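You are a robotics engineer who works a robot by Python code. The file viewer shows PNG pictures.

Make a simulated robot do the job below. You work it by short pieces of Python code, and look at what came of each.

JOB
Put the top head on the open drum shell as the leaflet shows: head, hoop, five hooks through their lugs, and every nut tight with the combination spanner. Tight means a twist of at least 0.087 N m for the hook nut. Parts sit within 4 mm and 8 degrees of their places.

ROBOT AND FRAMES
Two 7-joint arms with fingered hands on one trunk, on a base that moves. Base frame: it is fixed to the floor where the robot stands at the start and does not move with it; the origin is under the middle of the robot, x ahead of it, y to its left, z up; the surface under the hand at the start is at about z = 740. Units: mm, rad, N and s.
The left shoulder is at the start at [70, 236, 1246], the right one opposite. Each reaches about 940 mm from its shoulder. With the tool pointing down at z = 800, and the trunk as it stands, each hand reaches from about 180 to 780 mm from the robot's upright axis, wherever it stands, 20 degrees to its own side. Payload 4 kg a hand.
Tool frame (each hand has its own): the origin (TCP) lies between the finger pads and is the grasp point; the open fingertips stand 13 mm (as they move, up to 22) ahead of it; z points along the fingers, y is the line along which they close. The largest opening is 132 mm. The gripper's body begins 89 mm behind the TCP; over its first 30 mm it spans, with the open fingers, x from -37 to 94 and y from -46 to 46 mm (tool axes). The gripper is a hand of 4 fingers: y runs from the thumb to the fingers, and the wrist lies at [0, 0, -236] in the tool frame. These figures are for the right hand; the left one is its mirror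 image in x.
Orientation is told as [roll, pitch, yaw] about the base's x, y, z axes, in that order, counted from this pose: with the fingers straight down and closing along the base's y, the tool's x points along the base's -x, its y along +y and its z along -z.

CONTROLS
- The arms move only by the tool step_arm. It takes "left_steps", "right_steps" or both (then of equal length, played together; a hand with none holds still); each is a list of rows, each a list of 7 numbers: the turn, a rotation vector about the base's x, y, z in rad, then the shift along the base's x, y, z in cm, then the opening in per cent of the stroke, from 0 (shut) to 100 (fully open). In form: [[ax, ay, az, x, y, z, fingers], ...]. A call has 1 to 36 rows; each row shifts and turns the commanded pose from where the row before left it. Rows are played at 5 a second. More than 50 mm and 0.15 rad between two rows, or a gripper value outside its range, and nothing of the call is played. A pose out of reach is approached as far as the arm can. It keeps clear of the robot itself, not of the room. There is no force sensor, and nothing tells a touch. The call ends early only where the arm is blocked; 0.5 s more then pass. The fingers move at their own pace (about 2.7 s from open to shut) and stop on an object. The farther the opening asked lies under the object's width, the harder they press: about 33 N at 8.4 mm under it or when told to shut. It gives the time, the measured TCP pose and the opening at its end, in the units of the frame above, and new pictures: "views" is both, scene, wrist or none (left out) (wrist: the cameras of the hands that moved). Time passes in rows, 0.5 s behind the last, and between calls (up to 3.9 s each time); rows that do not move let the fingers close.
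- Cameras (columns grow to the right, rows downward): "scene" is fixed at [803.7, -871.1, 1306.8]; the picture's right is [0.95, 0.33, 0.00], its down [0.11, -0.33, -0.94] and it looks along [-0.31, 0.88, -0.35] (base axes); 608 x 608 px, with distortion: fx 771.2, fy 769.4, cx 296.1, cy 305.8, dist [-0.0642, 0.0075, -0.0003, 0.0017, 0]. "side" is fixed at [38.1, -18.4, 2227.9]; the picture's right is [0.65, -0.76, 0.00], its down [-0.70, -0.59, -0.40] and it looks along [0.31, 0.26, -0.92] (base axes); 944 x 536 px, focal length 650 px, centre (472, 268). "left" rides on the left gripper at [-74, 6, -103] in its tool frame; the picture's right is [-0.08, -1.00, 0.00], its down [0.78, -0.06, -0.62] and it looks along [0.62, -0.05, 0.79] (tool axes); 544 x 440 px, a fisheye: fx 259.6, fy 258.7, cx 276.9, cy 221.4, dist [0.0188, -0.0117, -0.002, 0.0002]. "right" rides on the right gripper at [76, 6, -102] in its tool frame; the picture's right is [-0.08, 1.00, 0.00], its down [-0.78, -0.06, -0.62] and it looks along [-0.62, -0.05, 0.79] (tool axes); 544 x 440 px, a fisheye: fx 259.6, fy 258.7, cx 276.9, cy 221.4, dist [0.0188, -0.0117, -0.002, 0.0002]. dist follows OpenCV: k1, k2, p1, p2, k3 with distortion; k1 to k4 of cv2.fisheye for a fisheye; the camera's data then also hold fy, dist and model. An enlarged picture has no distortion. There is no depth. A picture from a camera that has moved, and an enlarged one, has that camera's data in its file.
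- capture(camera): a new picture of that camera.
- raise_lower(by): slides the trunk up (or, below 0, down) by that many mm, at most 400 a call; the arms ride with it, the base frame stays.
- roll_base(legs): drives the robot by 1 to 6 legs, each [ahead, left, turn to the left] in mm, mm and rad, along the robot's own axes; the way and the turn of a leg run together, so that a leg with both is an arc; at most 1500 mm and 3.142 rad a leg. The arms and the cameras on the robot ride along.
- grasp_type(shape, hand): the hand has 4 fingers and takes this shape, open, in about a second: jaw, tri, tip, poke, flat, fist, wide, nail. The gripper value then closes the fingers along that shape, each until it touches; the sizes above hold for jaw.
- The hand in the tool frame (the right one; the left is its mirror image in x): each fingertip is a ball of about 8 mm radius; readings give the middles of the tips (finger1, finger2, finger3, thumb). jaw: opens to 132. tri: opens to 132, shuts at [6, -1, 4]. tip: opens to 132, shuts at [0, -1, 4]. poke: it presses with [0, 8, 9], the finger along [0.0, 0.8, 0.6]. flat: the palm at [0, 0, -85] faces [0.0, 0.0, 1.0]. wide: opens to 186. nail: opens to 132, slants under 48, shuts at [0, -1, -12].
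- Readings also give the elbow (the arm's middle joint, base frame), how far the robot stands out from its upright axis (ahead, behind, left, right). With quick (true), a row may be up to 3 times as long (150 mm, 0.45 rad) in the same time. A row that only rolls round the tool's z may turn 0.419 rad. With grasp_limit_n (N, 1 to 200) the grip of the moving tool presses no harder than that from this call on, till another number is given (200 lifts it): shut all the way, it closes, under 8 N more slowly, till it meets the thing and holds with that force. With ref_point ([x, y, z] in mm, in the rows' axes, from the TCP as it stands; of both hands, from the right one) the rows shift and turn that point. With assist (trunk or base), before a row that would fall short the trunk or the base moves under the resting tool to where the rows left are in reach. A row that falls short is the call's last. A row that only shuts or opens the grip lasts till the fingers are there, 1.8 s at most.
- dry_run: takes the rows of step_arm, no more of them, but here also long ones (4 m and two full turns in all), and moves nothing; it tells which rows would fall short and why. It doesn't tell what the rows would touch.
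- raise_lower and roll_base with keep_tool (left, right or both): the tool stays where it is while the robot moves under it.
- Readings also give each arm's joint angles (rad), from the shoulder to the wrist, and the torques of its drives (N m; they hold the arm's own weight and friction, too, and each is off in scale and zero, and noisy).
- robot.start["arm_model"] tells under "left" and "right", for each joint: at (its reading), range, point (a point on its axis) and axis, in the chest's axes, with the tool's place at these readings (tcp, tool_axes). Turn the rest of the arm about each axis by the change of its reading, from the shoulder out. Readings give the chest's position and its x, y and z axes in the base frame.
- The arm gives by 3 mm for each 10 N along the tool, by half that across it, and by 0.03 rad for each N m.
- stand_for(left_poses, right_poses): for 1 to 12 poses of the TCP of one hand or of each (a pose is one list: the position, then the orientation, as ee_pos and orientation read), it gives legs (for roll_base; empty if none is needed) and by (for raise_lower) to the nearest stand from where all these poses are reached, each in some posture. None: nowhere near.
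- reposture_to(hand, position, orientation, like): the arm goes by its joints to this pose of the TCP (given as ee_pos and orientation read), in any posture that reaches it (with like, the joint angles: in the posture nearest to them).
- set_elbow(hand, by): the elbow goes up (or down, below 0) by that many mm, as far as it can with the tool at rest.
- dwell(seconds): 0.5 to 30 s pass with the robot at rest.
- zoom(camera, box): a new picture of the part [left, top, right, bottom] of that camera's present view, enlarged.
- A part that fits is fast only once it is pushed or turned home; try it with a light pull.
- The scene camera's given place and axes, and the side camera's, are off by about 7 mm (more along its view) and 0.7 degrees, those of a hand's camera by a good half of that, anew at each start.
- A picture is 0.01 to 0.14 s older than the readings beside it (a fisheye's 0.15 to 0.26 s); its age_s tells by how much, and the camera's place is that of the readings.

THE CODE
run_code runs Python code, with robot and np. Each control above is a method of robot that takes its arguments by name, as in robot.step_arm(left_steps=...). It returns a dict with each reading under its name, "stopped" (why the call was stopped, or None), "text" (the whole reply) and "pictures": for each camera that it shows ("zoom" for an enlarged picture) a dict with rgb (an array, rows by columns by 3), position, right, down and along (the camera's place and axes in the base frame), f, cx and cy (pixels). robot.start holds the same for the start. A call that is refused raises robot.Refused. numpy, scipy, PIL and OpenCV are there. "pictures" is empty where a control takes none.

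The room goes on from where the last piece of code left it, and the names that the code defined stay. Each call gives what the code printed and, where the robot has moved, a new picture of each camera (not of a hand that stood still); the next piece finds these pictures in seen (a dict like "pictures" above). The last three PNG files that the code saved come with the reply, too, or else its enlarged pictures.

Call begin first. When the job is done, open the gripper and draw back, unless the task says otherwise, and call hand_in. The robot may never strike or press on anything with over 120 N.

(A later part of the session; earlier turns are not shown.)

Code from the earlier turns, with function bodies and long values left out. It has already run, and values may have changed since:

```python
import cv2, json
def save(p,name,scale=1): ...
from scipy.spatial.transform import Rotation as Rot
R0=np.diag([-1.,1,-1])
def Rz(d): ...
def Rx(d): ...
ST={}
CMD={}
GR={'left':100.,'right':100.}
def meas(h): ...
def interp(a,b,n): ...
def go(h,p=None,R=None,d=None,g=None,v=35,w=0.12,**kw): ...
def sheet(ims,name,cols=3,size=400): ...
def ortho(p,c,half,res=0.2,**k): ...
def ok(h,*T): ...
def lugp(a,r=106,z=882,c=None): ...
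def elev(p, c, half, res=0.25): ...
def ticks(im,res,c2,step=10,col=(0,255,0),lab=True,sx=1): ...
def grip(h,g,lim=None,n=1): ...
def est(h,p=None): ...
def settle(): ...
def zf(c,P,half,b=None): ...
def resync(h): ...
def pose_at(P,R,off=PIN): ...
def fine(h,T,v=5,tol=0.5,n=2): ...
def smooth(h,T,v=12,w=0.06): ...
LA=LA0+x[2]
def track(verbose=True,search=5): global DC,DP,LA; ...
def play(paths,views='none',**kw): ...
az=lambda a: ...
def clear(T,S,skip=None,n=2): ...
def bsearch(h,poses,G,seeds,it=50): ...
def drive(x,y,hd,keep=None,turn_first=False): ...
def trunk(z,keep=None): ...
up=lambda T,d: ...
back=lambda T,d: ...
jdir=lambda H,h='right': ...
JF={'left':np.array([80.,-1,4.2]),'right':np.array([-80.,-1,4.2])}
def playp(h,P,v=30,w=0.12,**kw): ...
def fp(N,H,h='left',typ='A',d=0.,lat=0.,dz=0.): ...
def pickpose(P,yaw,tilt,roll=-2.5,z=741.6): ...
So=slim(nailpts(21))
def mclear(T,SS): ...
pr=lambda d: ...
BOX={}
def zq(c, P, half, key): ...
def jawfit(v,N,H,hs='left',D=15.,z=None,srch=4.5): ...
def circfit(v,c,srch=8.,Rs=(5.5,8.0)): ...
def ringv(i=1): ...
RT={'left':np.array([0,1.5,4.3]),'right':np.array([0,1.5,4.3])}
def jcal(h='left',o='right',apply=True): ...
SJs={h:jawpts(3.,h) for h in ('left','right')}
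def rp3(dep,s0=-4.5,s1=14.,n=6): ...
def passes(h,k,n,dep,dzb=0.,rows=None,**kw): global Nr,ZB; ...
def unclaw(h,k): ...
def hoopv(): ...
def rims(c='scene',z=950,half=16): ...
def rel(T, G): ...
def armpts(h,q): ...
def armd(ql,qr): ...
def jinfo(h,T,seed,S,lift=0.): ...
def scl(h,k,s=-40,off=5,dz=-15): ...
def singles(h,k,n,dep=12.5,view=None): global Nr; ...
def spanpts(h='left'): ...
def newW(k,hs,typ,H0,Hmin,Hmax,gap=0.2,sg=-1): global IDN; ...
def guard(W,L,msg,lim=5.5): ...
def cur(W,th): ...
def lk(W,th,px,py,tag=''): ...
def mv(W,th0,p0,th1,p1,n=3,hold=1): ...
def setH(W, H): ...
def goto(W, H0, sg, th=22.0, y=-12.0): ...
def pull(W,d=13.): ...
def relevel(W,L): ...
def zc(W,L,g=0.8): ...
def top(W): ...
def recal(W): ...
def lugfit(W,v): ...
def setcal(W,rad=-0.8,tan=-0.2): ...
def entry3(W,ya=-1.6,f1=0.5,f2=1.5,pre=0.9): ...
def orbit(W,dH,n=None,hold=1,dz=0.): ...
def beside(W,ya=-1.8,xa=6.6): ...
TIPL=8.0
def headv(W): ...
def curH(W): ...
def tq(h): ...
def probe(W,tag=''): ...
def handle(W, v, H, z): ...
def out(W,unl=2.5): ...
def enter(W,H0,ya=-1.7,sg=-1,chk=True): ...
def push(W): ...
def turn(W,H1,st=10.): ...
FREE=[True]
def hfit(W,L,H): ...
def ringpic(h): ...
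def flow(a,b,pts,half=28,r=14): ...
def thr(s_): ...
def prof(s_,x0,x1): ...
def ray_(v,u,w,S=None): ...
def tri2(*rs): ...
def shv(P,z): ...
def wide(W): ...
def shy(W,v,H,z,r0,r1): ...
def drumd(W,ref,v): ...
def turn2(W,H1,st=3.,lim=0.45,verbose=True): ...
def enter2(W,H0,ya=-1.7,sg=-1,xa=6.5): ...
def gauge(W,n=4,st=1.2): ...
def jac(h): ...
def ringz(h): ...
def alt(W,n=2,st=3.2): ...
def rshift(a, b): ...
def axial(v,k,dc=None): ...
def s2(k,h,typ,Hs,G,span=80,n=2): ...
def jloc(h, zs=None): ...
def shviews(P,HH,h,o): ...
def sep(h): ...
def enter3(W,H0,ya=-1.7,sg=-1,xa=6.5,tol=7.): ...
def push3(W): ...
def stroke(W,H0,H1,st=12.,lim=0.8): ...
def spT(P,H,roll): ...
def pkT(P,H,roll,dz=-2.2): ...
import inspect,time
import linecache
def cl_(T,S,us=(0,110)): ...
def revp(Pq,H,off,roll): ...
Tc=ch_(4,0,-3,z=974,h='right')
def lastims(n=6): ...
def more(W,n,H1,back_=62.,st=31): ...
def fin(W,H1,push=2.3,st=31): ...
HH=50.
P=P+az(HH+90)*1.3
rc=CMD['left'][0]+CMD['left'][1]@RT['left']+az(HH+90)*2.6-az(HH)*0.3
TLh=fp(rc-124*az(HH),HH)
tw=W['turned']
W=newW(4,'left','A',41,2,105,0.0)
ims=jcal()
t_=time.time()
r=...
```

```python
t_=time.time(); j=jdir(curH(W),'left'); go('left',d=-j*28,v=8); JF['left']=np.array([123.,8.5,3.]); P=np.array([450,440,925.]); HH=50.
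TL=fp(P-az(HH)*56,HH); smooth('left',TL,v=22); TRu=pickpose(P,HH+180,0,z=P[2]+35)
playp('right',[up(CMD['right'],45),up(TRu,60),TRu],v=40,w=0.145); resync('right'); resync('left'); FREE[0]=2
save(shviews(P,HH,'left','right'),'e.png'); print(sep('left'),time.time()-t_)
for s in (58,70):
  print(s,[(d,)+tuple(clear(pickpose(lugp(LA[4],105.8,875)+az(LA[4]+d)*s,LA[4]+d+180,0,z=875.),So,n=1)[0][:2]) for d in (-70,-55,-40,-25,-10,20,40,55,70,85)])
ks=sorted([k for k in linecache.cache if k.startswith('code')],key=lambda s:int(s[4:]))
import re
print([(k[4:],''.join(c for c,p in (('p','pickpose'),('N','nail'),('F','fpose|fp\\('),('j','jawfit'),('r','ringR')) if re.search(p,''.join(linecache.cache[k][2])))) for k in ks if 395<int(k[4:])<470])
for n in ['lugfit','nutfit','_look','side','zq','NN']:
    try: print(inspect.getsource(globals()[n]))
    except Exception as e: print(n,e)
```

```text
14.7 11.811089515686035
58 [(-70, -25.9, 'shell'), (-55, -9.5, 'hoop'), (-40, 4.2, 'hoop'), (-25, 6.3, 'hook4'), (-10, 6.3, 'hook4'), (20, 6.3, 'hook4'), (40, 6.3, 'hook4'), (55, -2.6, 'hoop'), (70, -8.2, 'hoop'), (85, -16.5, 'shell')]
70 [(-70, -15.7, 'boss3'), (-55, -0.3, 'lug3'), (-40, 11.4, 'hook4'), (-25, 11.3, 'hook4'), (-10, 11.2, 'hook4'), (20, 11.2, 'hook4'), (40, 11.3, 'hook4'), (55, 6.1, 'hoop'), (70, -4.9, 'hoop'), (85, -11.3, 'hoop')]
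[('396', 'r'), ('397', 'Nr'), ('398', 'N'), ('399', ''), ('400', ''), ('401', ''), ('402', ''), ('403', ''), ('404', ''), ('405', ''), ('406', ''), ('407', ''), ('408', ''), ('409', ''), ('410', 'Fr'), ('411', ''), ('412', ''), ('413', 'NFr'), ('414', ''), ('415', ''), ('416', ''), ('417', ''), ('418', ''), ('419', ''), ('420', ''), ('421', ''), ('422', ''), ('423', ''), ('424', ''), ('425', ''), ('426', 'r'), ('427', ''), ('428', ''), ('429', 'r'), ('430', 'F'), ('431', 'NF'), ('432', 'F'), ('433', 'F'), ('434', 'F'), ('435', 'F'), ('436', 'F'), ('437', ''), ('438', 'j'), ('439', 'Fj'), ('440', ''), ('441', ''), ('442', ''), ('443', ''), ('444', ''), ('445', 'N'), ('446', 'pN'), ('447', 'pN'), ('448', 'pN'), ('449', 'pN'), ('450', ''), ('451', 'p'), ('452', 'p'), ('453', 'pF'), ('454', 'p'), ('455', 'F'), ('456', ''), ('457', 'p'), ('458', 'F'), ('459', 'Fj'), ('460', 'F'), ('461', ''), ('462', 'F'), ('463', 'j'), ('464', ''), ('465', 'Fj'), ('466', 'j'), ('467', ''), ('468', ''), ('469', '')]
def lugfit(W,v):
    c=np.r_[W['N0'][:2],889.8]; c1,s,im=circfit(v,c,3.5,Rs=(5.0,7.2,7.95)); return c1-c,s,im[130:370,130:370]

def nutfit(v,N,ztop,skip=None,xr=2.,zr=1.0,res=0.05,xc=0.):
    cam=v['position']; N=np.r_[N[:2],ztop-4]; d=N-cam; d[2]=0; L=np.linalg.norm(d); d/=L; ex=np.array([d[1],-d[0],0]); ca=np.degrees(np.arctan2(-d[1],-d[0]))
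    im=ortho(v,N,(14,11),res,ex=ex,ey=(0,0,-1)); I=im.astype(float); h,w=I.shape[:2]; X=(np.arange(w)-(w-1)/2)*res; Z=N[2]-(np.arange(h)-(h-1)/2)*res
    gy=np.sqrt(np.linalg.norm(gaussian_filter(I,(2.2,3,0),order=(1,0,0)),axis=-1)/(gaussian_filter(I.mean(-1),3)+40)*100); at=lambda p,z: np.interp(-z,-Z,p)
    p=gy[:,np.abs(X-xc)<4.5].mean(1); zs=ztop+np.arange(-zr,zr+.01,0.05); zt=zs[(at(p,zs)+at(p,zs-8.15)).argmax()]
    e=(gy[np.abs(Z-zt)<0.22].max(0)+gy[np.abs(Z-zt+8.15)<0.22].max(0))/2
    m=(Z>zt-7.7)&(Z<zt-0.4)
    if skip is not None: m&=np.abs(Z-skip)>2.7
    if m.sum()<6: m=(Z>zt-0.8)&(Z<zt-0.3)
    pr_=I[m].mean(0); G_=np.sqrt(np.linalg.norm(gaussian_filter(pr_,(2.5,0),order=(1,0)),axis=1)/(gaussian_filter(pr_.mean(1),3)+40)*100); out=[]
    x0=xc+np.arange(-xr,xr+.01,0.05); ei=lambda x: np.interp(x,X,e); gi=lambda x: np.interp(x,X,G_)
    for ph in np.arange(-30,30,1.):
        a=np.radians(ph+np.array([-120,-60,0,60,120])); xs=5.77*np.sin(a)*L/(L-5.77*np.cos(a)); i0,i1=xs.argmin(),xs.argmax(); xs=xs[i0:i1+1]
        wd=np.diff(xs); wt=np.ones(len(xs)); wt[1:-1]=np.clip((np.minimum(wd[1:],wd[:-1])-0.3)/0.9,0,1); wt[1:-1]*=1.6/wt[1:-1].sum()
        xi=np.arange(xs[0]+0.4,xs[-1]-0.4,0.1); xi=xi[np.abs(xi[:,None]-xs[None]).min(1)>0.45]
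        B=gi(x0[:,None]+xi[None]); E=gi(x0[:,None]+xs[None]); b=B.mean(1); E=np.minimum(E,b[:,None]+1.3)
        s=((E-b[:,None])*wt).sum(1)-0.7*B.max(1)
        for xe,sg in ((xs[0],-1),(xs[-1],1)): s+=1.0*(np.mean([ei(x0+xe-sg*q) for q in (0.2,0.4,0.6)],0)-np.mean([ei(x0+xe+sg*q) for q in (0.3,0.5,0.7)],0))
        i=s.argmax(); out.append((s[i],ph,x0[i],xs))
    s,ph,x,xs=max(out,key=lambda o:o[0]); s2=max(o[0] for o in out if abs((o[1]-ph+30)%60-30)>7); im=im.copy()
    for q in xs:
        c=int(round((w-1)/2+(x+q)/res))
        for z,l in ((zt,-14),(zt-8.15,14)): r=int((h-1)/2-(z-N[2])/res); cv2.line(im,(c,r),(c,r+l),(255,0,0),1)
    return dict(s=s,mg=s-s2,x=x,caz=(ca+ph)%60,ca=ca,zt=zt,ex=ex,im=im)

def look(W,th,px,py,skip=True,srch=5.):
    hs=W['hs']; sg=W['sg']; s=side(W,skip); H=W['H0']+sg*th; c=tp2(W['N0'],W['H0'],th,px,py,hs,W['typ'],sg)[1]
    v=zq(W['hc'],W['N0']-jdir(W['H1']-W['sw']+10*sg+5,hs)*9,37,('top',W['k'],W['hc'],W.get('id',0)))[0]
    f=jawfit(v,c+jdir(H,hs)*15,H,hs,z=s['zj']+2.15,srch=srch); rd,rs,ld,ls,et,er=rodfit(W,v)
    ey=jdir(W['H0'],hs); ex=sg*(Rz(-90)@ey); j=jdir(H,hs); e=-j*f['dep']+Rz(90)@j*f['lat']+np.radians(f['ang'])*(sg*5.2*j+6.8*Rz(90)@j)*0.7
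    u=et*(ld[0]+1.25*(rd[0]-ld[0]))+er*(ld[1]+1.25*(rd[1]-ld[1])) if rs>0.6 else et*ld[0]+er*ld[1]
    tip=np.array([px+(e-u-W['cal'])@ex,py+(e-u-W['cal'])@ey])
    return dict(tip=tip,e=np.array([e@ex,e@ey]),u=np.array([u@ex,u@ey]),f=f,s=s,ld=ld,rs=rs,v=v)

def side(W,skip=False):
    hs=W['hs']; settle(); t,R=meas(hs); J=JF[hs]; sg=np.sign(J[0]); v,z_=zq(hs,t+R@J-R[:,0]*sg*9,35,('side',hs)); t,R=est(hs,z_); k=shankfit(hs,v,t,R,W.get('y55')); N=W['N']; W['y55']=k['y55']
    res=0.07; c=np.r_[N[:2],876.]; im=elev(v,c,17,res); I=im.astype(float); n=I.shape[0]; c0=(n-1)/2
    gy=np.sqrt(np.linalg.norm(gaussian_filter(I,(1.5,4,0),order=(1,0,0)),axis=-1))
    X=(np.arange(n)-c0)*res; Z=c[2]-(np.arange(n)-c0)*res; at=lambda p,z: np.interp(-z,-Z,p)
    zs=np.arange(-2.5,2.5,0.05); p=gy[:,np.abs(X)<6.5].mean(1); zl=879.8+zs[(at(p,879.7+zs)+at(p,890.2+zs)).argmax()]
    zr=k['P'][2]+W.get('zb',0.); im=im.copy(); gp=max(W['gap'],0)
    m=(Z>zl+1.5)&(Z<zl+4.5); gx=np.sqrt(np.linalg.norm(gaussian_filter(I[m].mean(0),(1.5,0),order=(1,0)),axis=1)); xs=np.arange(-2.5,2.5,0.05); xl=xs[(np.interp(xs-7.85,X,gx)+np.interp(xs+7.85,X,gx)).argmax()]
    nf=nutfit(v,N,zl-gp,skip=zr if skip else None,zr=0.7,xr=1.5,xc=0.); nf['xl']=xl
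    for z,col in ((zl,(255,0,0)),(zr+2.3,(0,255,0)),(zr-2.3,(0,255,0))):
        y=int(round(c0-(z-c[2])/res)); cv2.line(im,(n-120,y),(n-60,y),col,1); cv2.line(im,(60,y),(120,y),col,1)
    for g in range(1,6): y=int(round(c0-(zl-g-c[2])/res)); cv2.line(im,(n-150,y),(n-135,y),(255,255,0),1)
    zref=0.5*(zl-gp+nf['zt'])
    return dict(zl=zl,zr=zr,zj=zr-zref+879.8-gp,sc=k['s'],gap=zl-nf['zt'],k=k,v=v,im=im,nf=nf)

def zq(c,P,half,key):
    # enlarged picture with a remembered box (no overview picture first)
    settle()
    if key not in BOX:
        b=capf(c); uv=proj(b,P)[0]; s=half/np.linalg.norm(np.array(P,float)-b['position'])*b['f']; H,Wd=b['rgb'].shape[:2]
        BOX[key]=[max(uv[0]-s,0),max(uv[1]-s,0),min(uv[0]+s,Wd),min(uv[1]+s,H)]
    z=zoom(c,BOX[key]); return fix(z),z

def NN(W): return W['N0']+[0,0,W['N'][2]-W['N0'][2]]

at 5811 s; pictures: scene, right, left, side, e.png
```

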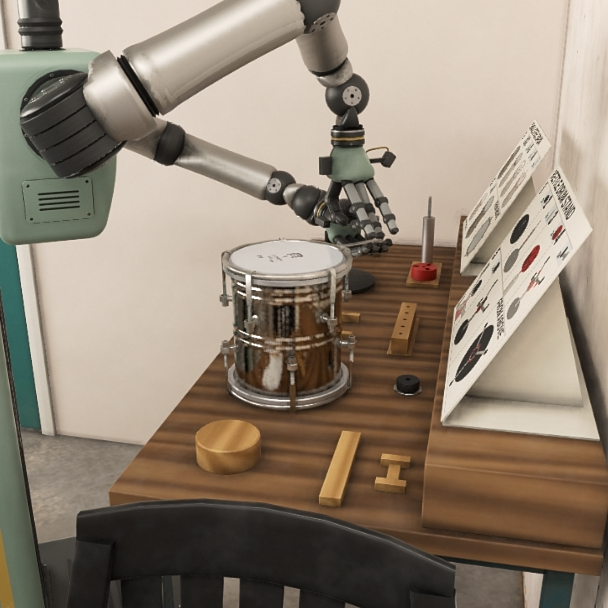

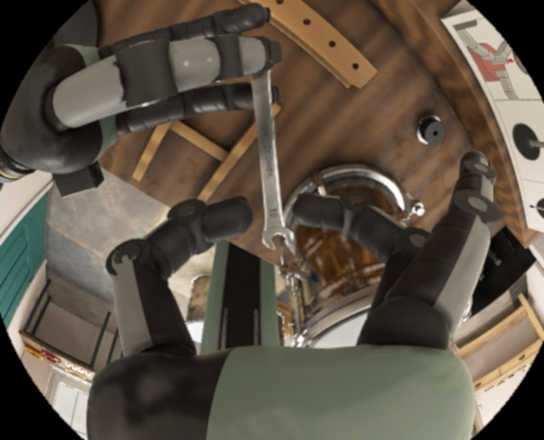

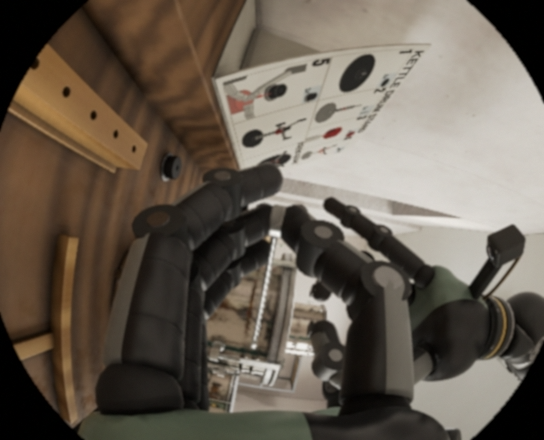

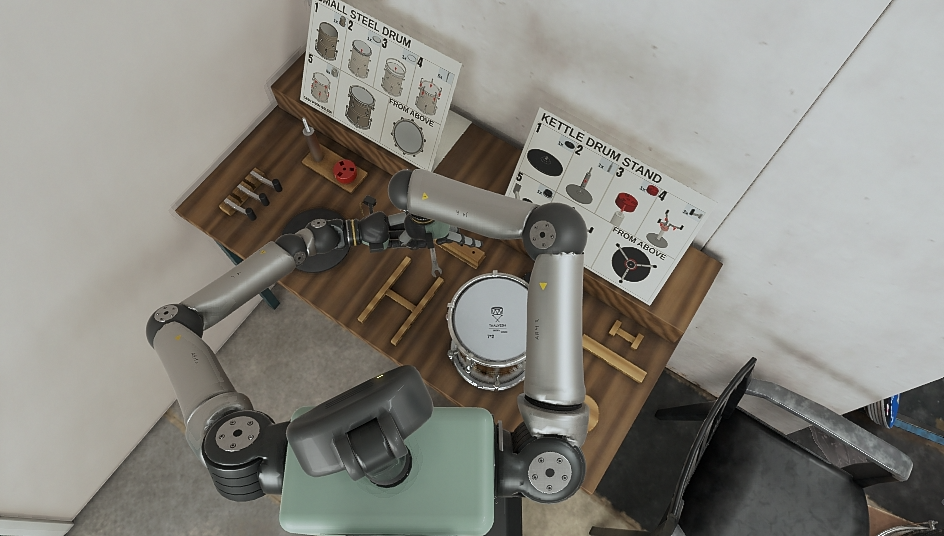

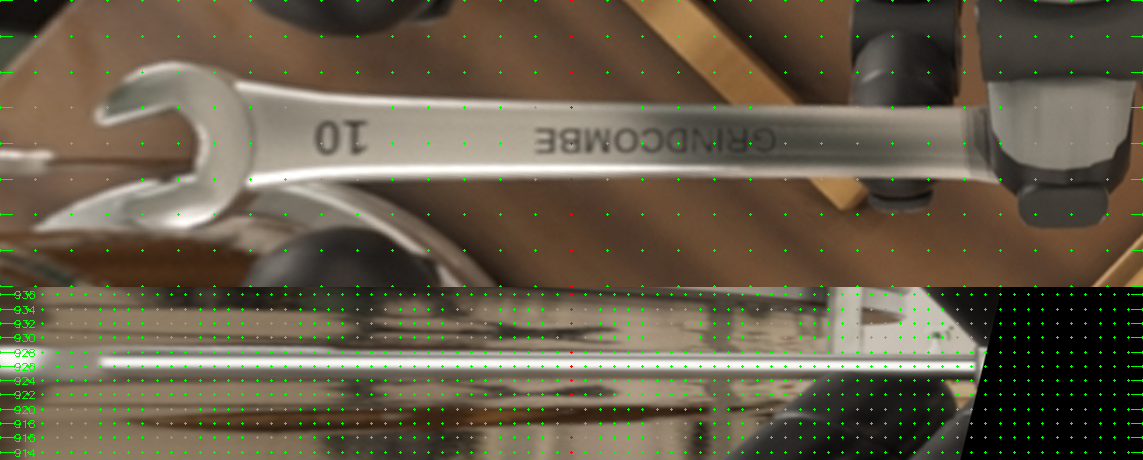

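```python
t_=time.time(); P=P+az(HH+90)*0.6+az(HH)*8; P[2]=926.5; TRh=pickpose(P,HH+180,0,z=P[2]-1.0)
smooth('right',up(TRh,8),v=12); print(fine('right',TRh,v=4,n=1)); grip('right',0,5,n=3); settle(); w=ST['right_grip_width']; print(w); assert 1.2<w<5.5
grip('left',4); grip('left',11); settle(); w=ST['right_grip_width']; print(w,sep('left')); assert w>1.2; RG=P+az(HH)*59; ims=ringv()
def npose(k,d,s=65): return pickpose(lugp(LA[k],105.8,875)+az(LA[k]+d)*s,LA[k]+d+180,0,z=875.)
G=np.array([(x,y,z,h) for x in (-220,-150,-80) for y in (200,280,360,440) for z in (1200,1300) for h in (-25,0,25)],float); q0=np.array(ST['right_joint angles']); MM=[]
for k in (4,0,1,2):
    seeds=[np.r_[q0[:6],a] for a in (-3,-1.5,0,1.5,3)]; M,Q=bsearch('right',[npose(k,d) for d in (-44,-12,20,50)],G,seeds,25); MM.append(M)
MM=np.array(MM); 
for i in np.argsort(-MM.min(0))[:6]: print(G[i],MM[:,i].round(2))
for i in np.argsort(-MM[1:].min(0))[:4]: print('012',G[i],MM[:,i].round(2))
for i in np.argsort(-MM[0])[:4]: print('4',G[i],MM[:,i].round(2))
sheet(ims,'a.png',2,500); print(time.time()-t_)
```

```text
[ 0.872 -0.233 -0.082]
3.3
3.0 32.6
tip-RG 0.6 2.2 -17.2
tip-RG 1.9 0.3 15.3
[-150.  440. 1300.    0.] [-0.19  0.34  0.33 -0.12]
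[-150.  360. 1300.    0.] [-0.24  0.37  0.35 -0.23]
[-220.  200. 1300.   25.] [-0.27  0.37  0.32  0.08]
[-220.  440. 1300.   25.] [-0.31  0.25  0.23  0.15]
[-220.  360. 1300.   25.] [-0.45  0.26  0.25  0.25]
[-220.  280. 1300.   25.] [-0.55  0.32  0.29  0.25]
012 [-220.  280. 1300.   25.] [-0.55  0.32  0.29  0.25]
012 [ -80.  280. 1300.    0.] [-1.17  0.25  0.37  0.36]
012 [-220.  360. 1300.   25.] [-0.45  0.26  0.25  0.25]
012 [ -80.  200. 1200.    0.] [-1.6   0.24  0.35  0.27]
4 [-220.  360. 1300.    0.] [ 0.13  0.4   0.34 -3.9 ]
4 [-220.  440. 1300.    0.] [ 0.11  0.36  0.33 -3.8 ]
4 [-220.  280. 1200.    0.] [ 0.05  0.41  0.3  -3.59]
4 [-150.  440. 1200.  -25.] [ 0.04  0.41  0.24 -3.78]
22.055122137069702
at 5819 s; pictures: scene, right, left, side, a.png
```

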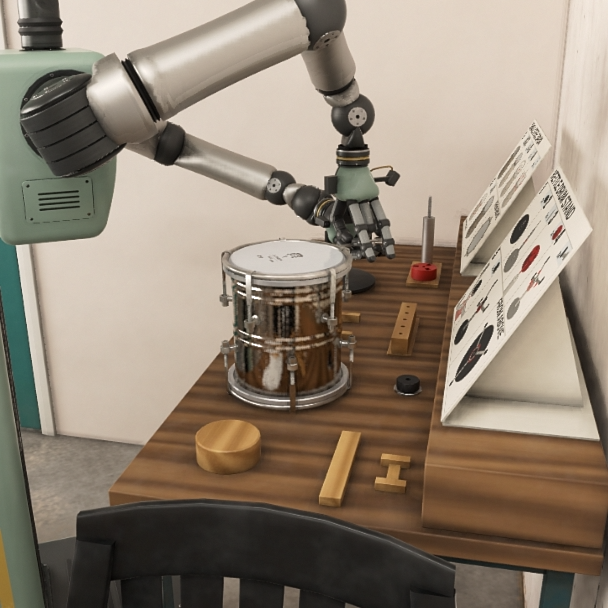

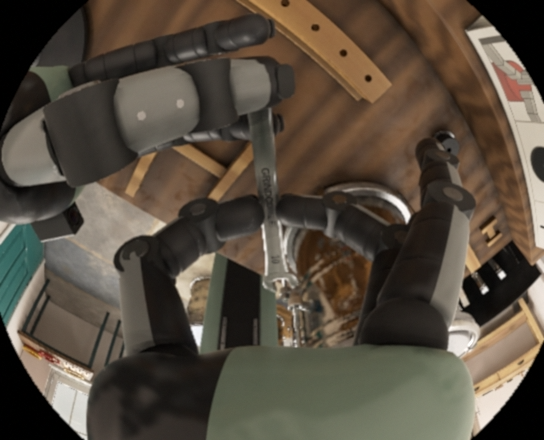

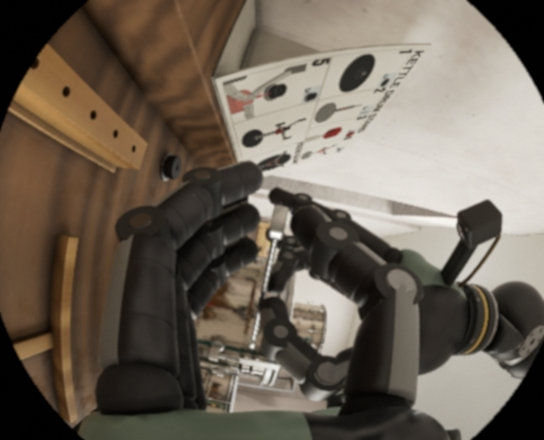

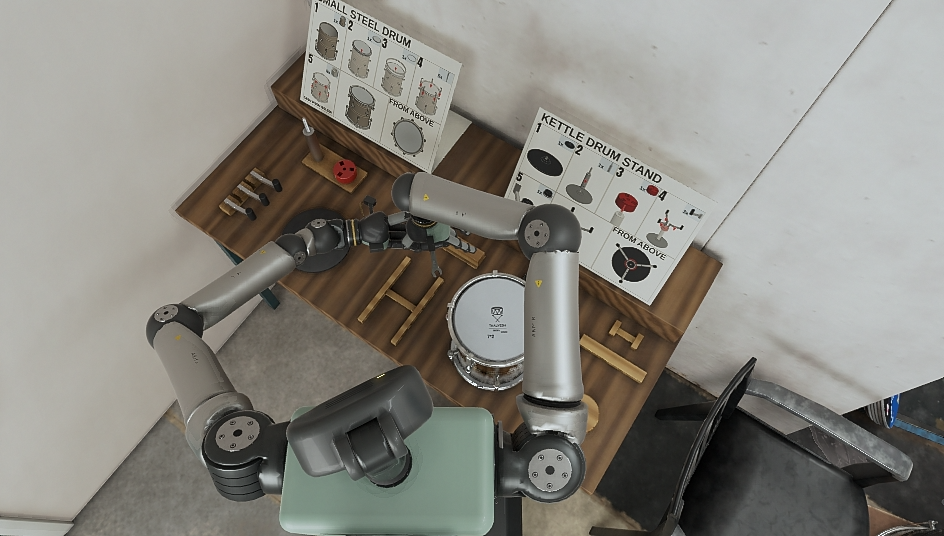

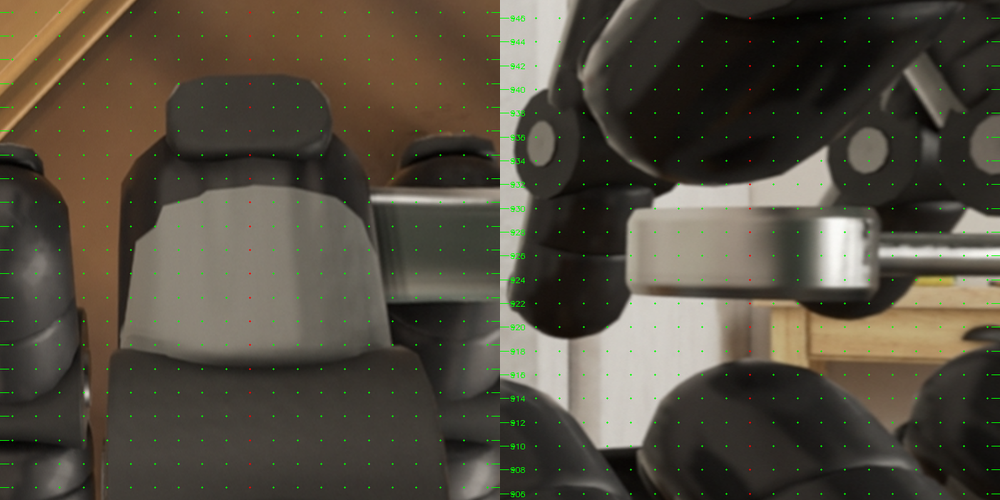

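```python
t_=time.time(); smooth('left',back(CMD['left'],75),v=25)
NJ=np.array([-65.,-1.2,-3.]); NR=np.array([59.,-1.2,-3.]); NP=dict(roll=-2.5,L=123.8,zb=0.)
def nfp(J,H):
    R=Rz(H+180)@R0@Rx(NP['roll']); a=R@(NJ-NR); a/=np.linalg.norm(a); w=np.cross(a,-az(H)); R=Rot.from_rotvec(w*np.arcsin(min(np.linalg.norm(w),1))/(np.linalg.norm(w)+1e-12)).as_matrix()@R
    return pose_at(J,R,NJ)
def onz(cam,X,z): return cam+(X-cam)*(z-cam[2])/(X[2]-cam[2])
def spose(ring=True,srch=5.):
    h='right'; settle(); t,R=meas(h); o={}
    if ring:
        vr,z_=zq(h,t+R@NR,20,('nring',)); t,R=est(h,z_); r0=t+R@NR; Rm,sr,o['imr']=circfit(vr,r0+[0,0,3.85],6.); Rm[2]-=3.85; NP['Rt']=R.T@(Rm-t); o['sr']=sr
    v,z_=zq(h,t+R@(NJ+[-14,0,-2]),27,('njaw',)); t,R=est(h,z_); Rm=t+R@NP['Rt']; J0=t+R@NJ; d=Rm-J0; H=float(np.degrees(np.arctan2(d[1],d[0]))); j=jdir(H,h)
    f=jawfit(v,J0+j*15,H,h,z=J0[2]+2.15,srch=srch); X=J0-j*f['dep']+Rz(90)@j*f['lat']+[0,0,2.15]; cam=np.array(v['position'],float)
    u=X-cam; u[2]=0; u/=np.linalg.norm(u); s=1.
    for i in range(4): Jm=cam+(X-cam)*s-[0,0,2.15]; s+=(NP['L']-np.linalg.norm(Rm-Jm))/np.linalg.norm((X-cam)[:2])
    Jm=cam+(X-cam)*s-[0,0,2.15]; d=Rm-Jm; o.update(J=Jm,Rg=Rm,H=float(np.degrees(np.arctan2(d[1],d[0]))),f=f,v=v,Jt=R.T@(Jm-t),Rt=NP['Rt'].copy(),cam=cam,t=t,R=R); return o
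def napply(o):
    NJ[:]=o['Jt']; NR[:2]=o['Rt'][:2]; NR[2]=-3.+(-3.-NJ[2])*abs(NR[0]/NJ[0])
BOX.clear(); resync('right'); resync('left')
for i in range(2): o=spose(srch=7); napply(o); print(o['J'].round(1),o['Rg'].round(1),o['Jt'].round(1),o['Rt'].round(1),round(o['H'],1),pr(o['f']),round(o['sr'],1))
vl=zf('left',o['Rg'],25); vj=zf('left',o['J'],25)
sheet([o['imr'],o['f']['im'],ticks(elev(vl,o['Rg'],15,0.05),0.05,o['Rg'][2],1),ticks(elev(vj,o['J'],15,0.05),0.05,o['J'][2],1)],'a.png',2,520); print(time.time()-t_,vl['position'])
```

```text
[415.  396.2 924.3] [492.8 492.4 925. ] [-65.   -0.4  -2. ] [58.8 -1.8 -3. ] 51.0 {'lat': 1.2, 'dep': 1.04, 'ang': -0.5, 's': 1.85} 3.0
[415.  396.3 924.4] [492.9 492.5 925.9] [-64.9  -0.4  -2. ] [58.9 -1.7 -3.9] 51.0 {'lat': -0.0, 'dep': 0.0, 'ang': -1.0, 's': 2.16} 2.7
14.605433225631714 [406.73  664.535 931.58 ]
at 5822 s; pictures: scene, left, side, a.png
```

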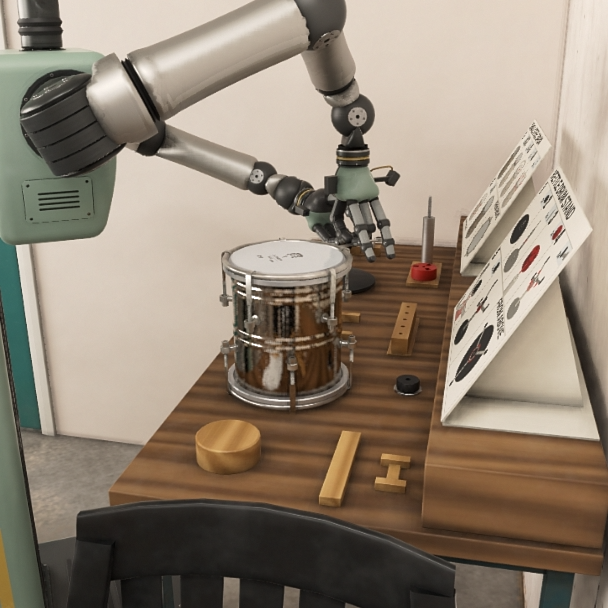

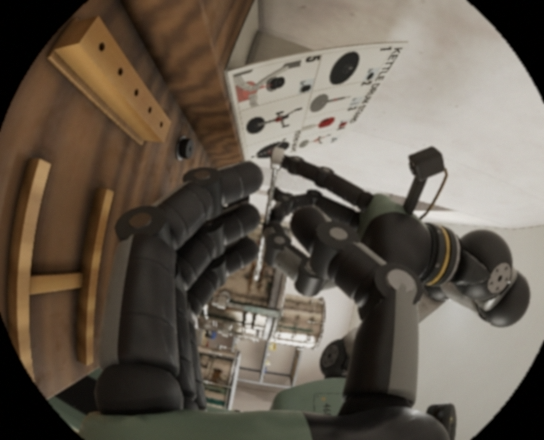

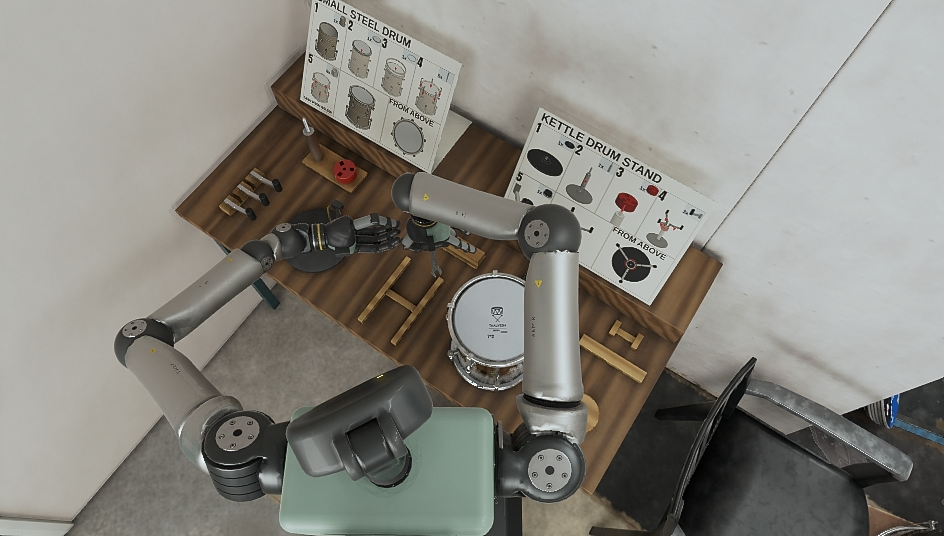

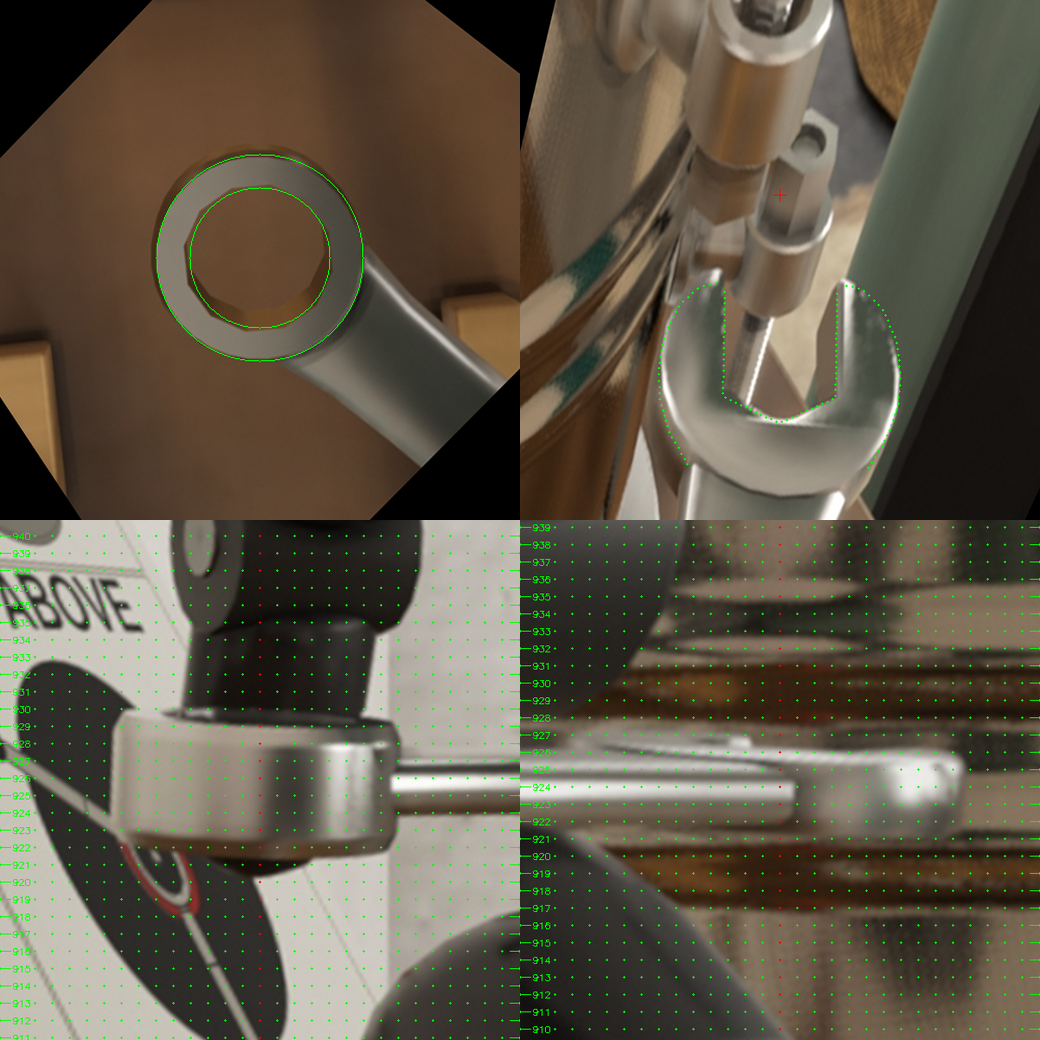

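```python
t_=time.time(); NP['roll']=0.3
def hexfit(v,N,zb):
    res=0.07; c=np.r_[N[:2],zb]; cam=np.array(v['position'],float); u=cam-c; u[2]=0; u/=np.linalg.norm(u); ex=Rz(90)@u
    im=ortho(v,c,18,res,ex=ex,ey=u); c0=(im.shape[0]-1)/2; I=cv2.GaussianBlur(im.astype(np.float32),(0,0),1.8); gx=cv2.Sobel(I,-1,1,0,ksize=1)/2; gy=cv2.Sobel(I,-1,0,1,ksize=1)/2
    A,B,C=(gx*gx).sum(-1),(gx*gy).sum(-1),(gy*gy).sum(-1); M={}; rx,ry=int(1.8/res),int(2.5/res); out=[]
    def mp(b):
        if b not in M: a=b*np.pi/24; cs,sn=np.float32(np.cos(a)),np.float32(np.sin(a)); g=np.maximum(A*cs*cs+2*B*cs*sn+C*sn*sn,0); M[b]=np.minimum(g**.25,2.2)-np.minimum(np.maximum(A+C-g,0)**.25,2.2)
        return M[b]
    for ph in np.arange(0,60,1.5):
        pts=[]; vs=set()
        for i in range(6):
            nn=az(ph+60*i+30)
            if nn@u>0.12:
                vs|={i,(i+1)%6}; pts+=[(5.77*(az(ph+60*i)*(1-s)+az(ph+60*i+60)*s),nn) for s in np.linspace(.1,.9,8)]
        for i in vs:
            V=5.77*az(ph+60*i); w_=(c+V-cam)*[1,1,0]; pts+=[(V+w_*hh/(cam[2]-zb-hh),ex) for hh in np.linspace(.5,4.6,6)]
        S=np.zeros((2*ry+1,2*rx+1),np.float32); q=[]
        for p,nn in pts:
            x=int(round(c0+p@ex/res)); y=int(round(c0+p@u/res)); q.append((x,y)); S+=mp(int(round(np.arctan2(nn@u,nn@ex)/np.pi*24))%24)[y-ry:y+ry+1,x-rx:x+rx+1]
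        k=np.unravel_index(S.argmax(),S.shape); out.append((S[k]/len(pts),ph,k[1]-rx,k[0]-ry,q))
    s,ph,dx,dy,q=max(out,key=lambda o:o[0]); s2=max(o[0] for o in out if abs((o[1]-ph+30)%60-30)>7); im=im.copy()
    for x,y in q: cv2.circle(im,(x+dx,y+dy),1,(0,255,0),-1)
    return dict(caz=ph,s=float(s),mg=float(s-s2),lat=dx*res,near=dy*res,ex=ex,u=u,im=im[40:440,57:457])
def nnew(k,gap=0.1): return dict(k=k,N0=lugp(LA[k],106.7,889.8),off=np.zeros(3),gap=gap,cal=-0.8*az(LA[k]),bz=0.,turned=0.,sg=-1,H0=0.,zt=0.)
NL=[]
def nlook(W,tag='',hexa=False,srch=4.):
    o=spose(True,srch); c=W['N0']+W['off']+[0,0,W['bz']]; c[2]=889.8+W['bz']; Lm,sl,il=circfit(o['v'],c,W.get('ls',5.),Rs=(5.0,7.2,7.95)); W['off']=(Lm-W['N0'])*[1,1,0]; W['ls']=3.5
    N=Lm+W['cal']-[0,0,14+W['gap']]; sg=W['sg']; j=jdir(o['H'],'right'); tw=o['J']+sg*5.2*(Rz(-90)@j)+TIPL*j; ey=jdir(W['H0'],'right'); ex=sg*(Rz(-90)@ey)
    o.update(N=N,tw=tw,tip=np.array([(tw-N)@ex,(tw-N)@ey]),dz=N[2]+W['zt']-o['J'][2],sl=sl,il=il[130:370,130:370]); s=''
    if hexa: x=o['hx']=hexfit(o['v'],N,N[2]-4); s='ph %.0f (%.2f,%.2f) lat %.1f near %.1f'%(x['caz'],x['s'],x['mg'],x['lat'],x['near'])
    print(tag,'tip %.1f %.1f dz %.1f H %.1f'%(*o['tip'],o['dz'],o['H']),'J',o['Jt'].round(1),'R',o['Rt'][:2].round(1),'lug',W['off'][:2].round(1),'s %.1f %.1f %.1f a %.1f w %.1f'%(o['f']['s'],sl,o['sr'],o['f']['ang'],ST['right_grip_width']),s)
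    NL.append(o); del NL[:-8]; W['L']=o; return o
def nH(): a=CMD['right'][1]@(NR-NJ); return float(np.degrees(np.arctan2(a[1],a[0])))
def noff(W,H0,y=-16.,x=7.,th=22.):
    sg=W['sg']; N=W['N0']+W['off']+W['cal']+[0,0,W['bz']+W['zt']-14-W['gap']]; ey=jdir(H0,'right'); e2=jdir(H0+sg*th,'right')
    return nfp(N+sg*x*(Rz(-90)@ey)+y*ey-(sg*5.2*(Rz(-90)@e2)+TIPL*e2),H0+sg*th)
def nims(n=4): sheet([i for o in NL[-n:] for i in (o['f']['im'],o['hx']['im'] if 'hx' in o else o['il'])],'a.png',4,380)
play({'right':interp(CMD['right'],up(CMD['right'],40),3),'left':interp(CMD['left'],up(CMD['left'],60),3)}); trunk(1300); drive(-80,280,0,turn_first=True); track()
W=nnew(2); W['H0']=LA[2]-10; T=noff(W,W['H0'],y=-20); print(CMD['right'][0], CMD['left'][0], mclear(T,[So]), ST['right_grip_width'], ok('right',up(T,170),T,noff(W,LA[2]-22),nfp(lugp(LA[2],106,875),LA[2]+48)), time.time()-t_)
```

```text
trunk None [7.6, 112.8, 1300.0]
base None [-81.6, 273.2, 0.014] [-76.9, 279.2, 1300.3] {}
track failed [0.88, 0.13, 0.49]
[ 483.249  260.829 1071.288] [ 522.809  349.38  1102.919] (31.2, 'hook2', 85) 3.2 True 15.28200888633728
at 5830 s; pictures: scene, right, left, side, 12490_zoom.png
```

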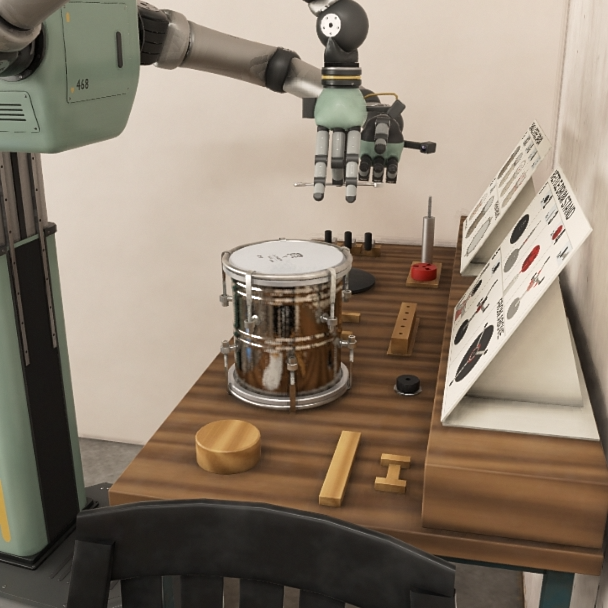

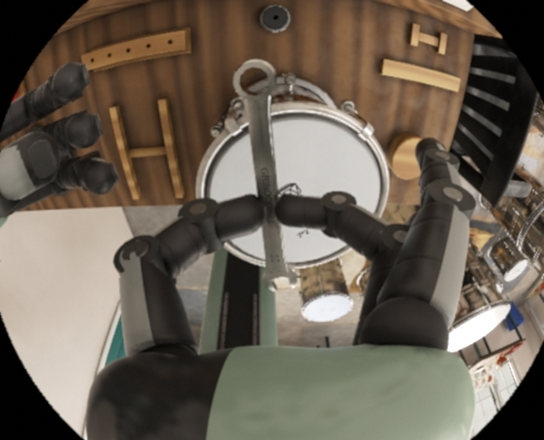

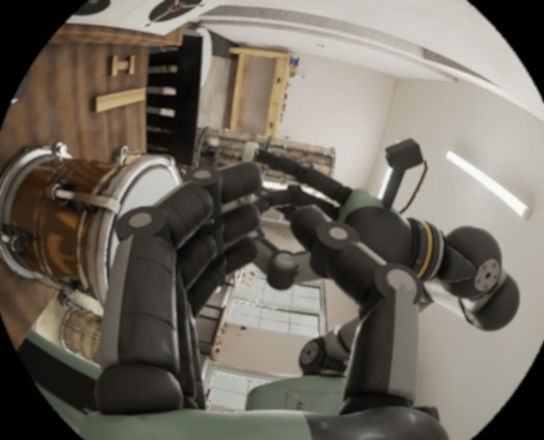

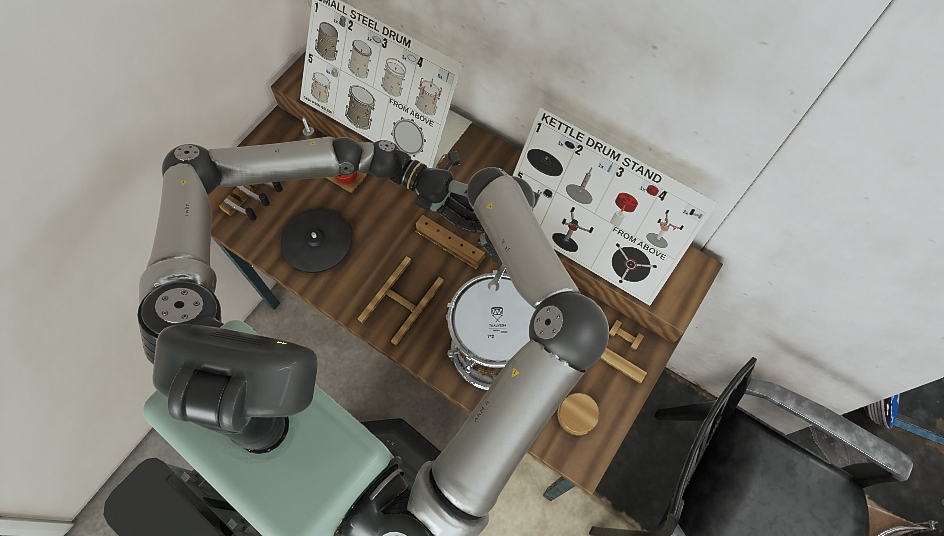

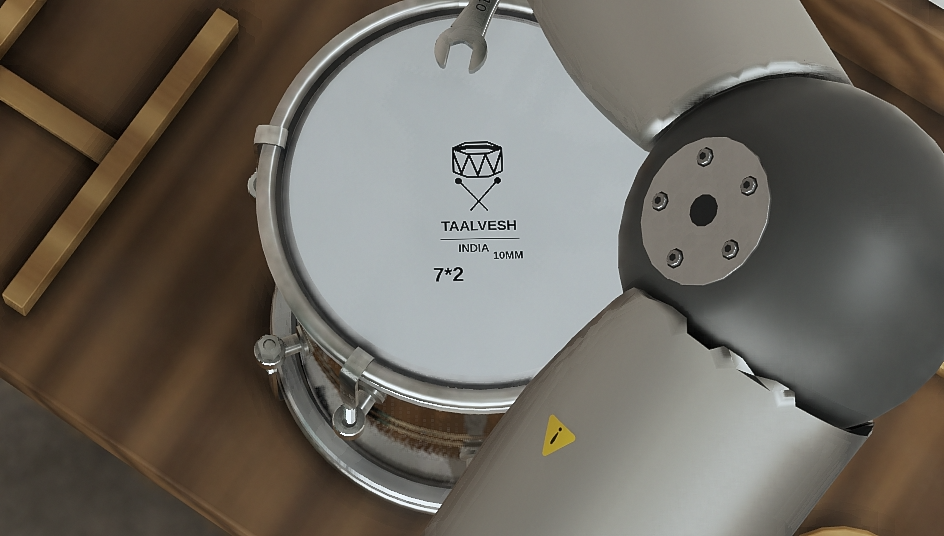

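```python
t_=time.time(); TLc=(np.array([535,385,888.]),CMD['left'][1]); print(mclear(TLc,[SJs['left']]),ok('left',up(TLc,200),TLc))
playp('right',[up(T,170),up(T,20)],v=35,w=0.12); smooth('right',T,v=10); GR['left']=45.; playp('left',[up(TLc,200),TLc],v=40); resync('right'); resync('left')
o=nlook(W,'off',True); napply(o)
def sidev(W,c='left'):
    o=W['L']; X=(o['N']+o['J'])/2; v=zf(c,X,22); X[2]=876; return ticks(elev(v,X,19,0.065),0.065,876,2)
sheet([o['f']['im'],o['hx']['im'],o['il'],o['v'],sidev(W),sidev(W,'scene')],'a.png',3,500); print(o['J'],o['N'],time.time()-t_)
```

```text
(48.0, 'shelf', 92) True
off tip 9.8 -21.5 dz 0.3 H -62.2 J [-64.7   0.   -1.6] R [59.1 -1.9] lug [-0.4 -0.1] s 2.3 1.4 3.3 a -1.5 w 3.2 ph 16 (1.26,0.28) lat -0.1 near -1.1
[523.909 147.216 875.371] [499.529 167.789 875.7  ] 20.707472801208496
at 5838 s; pictures: scene, right, left, side, a.png
```

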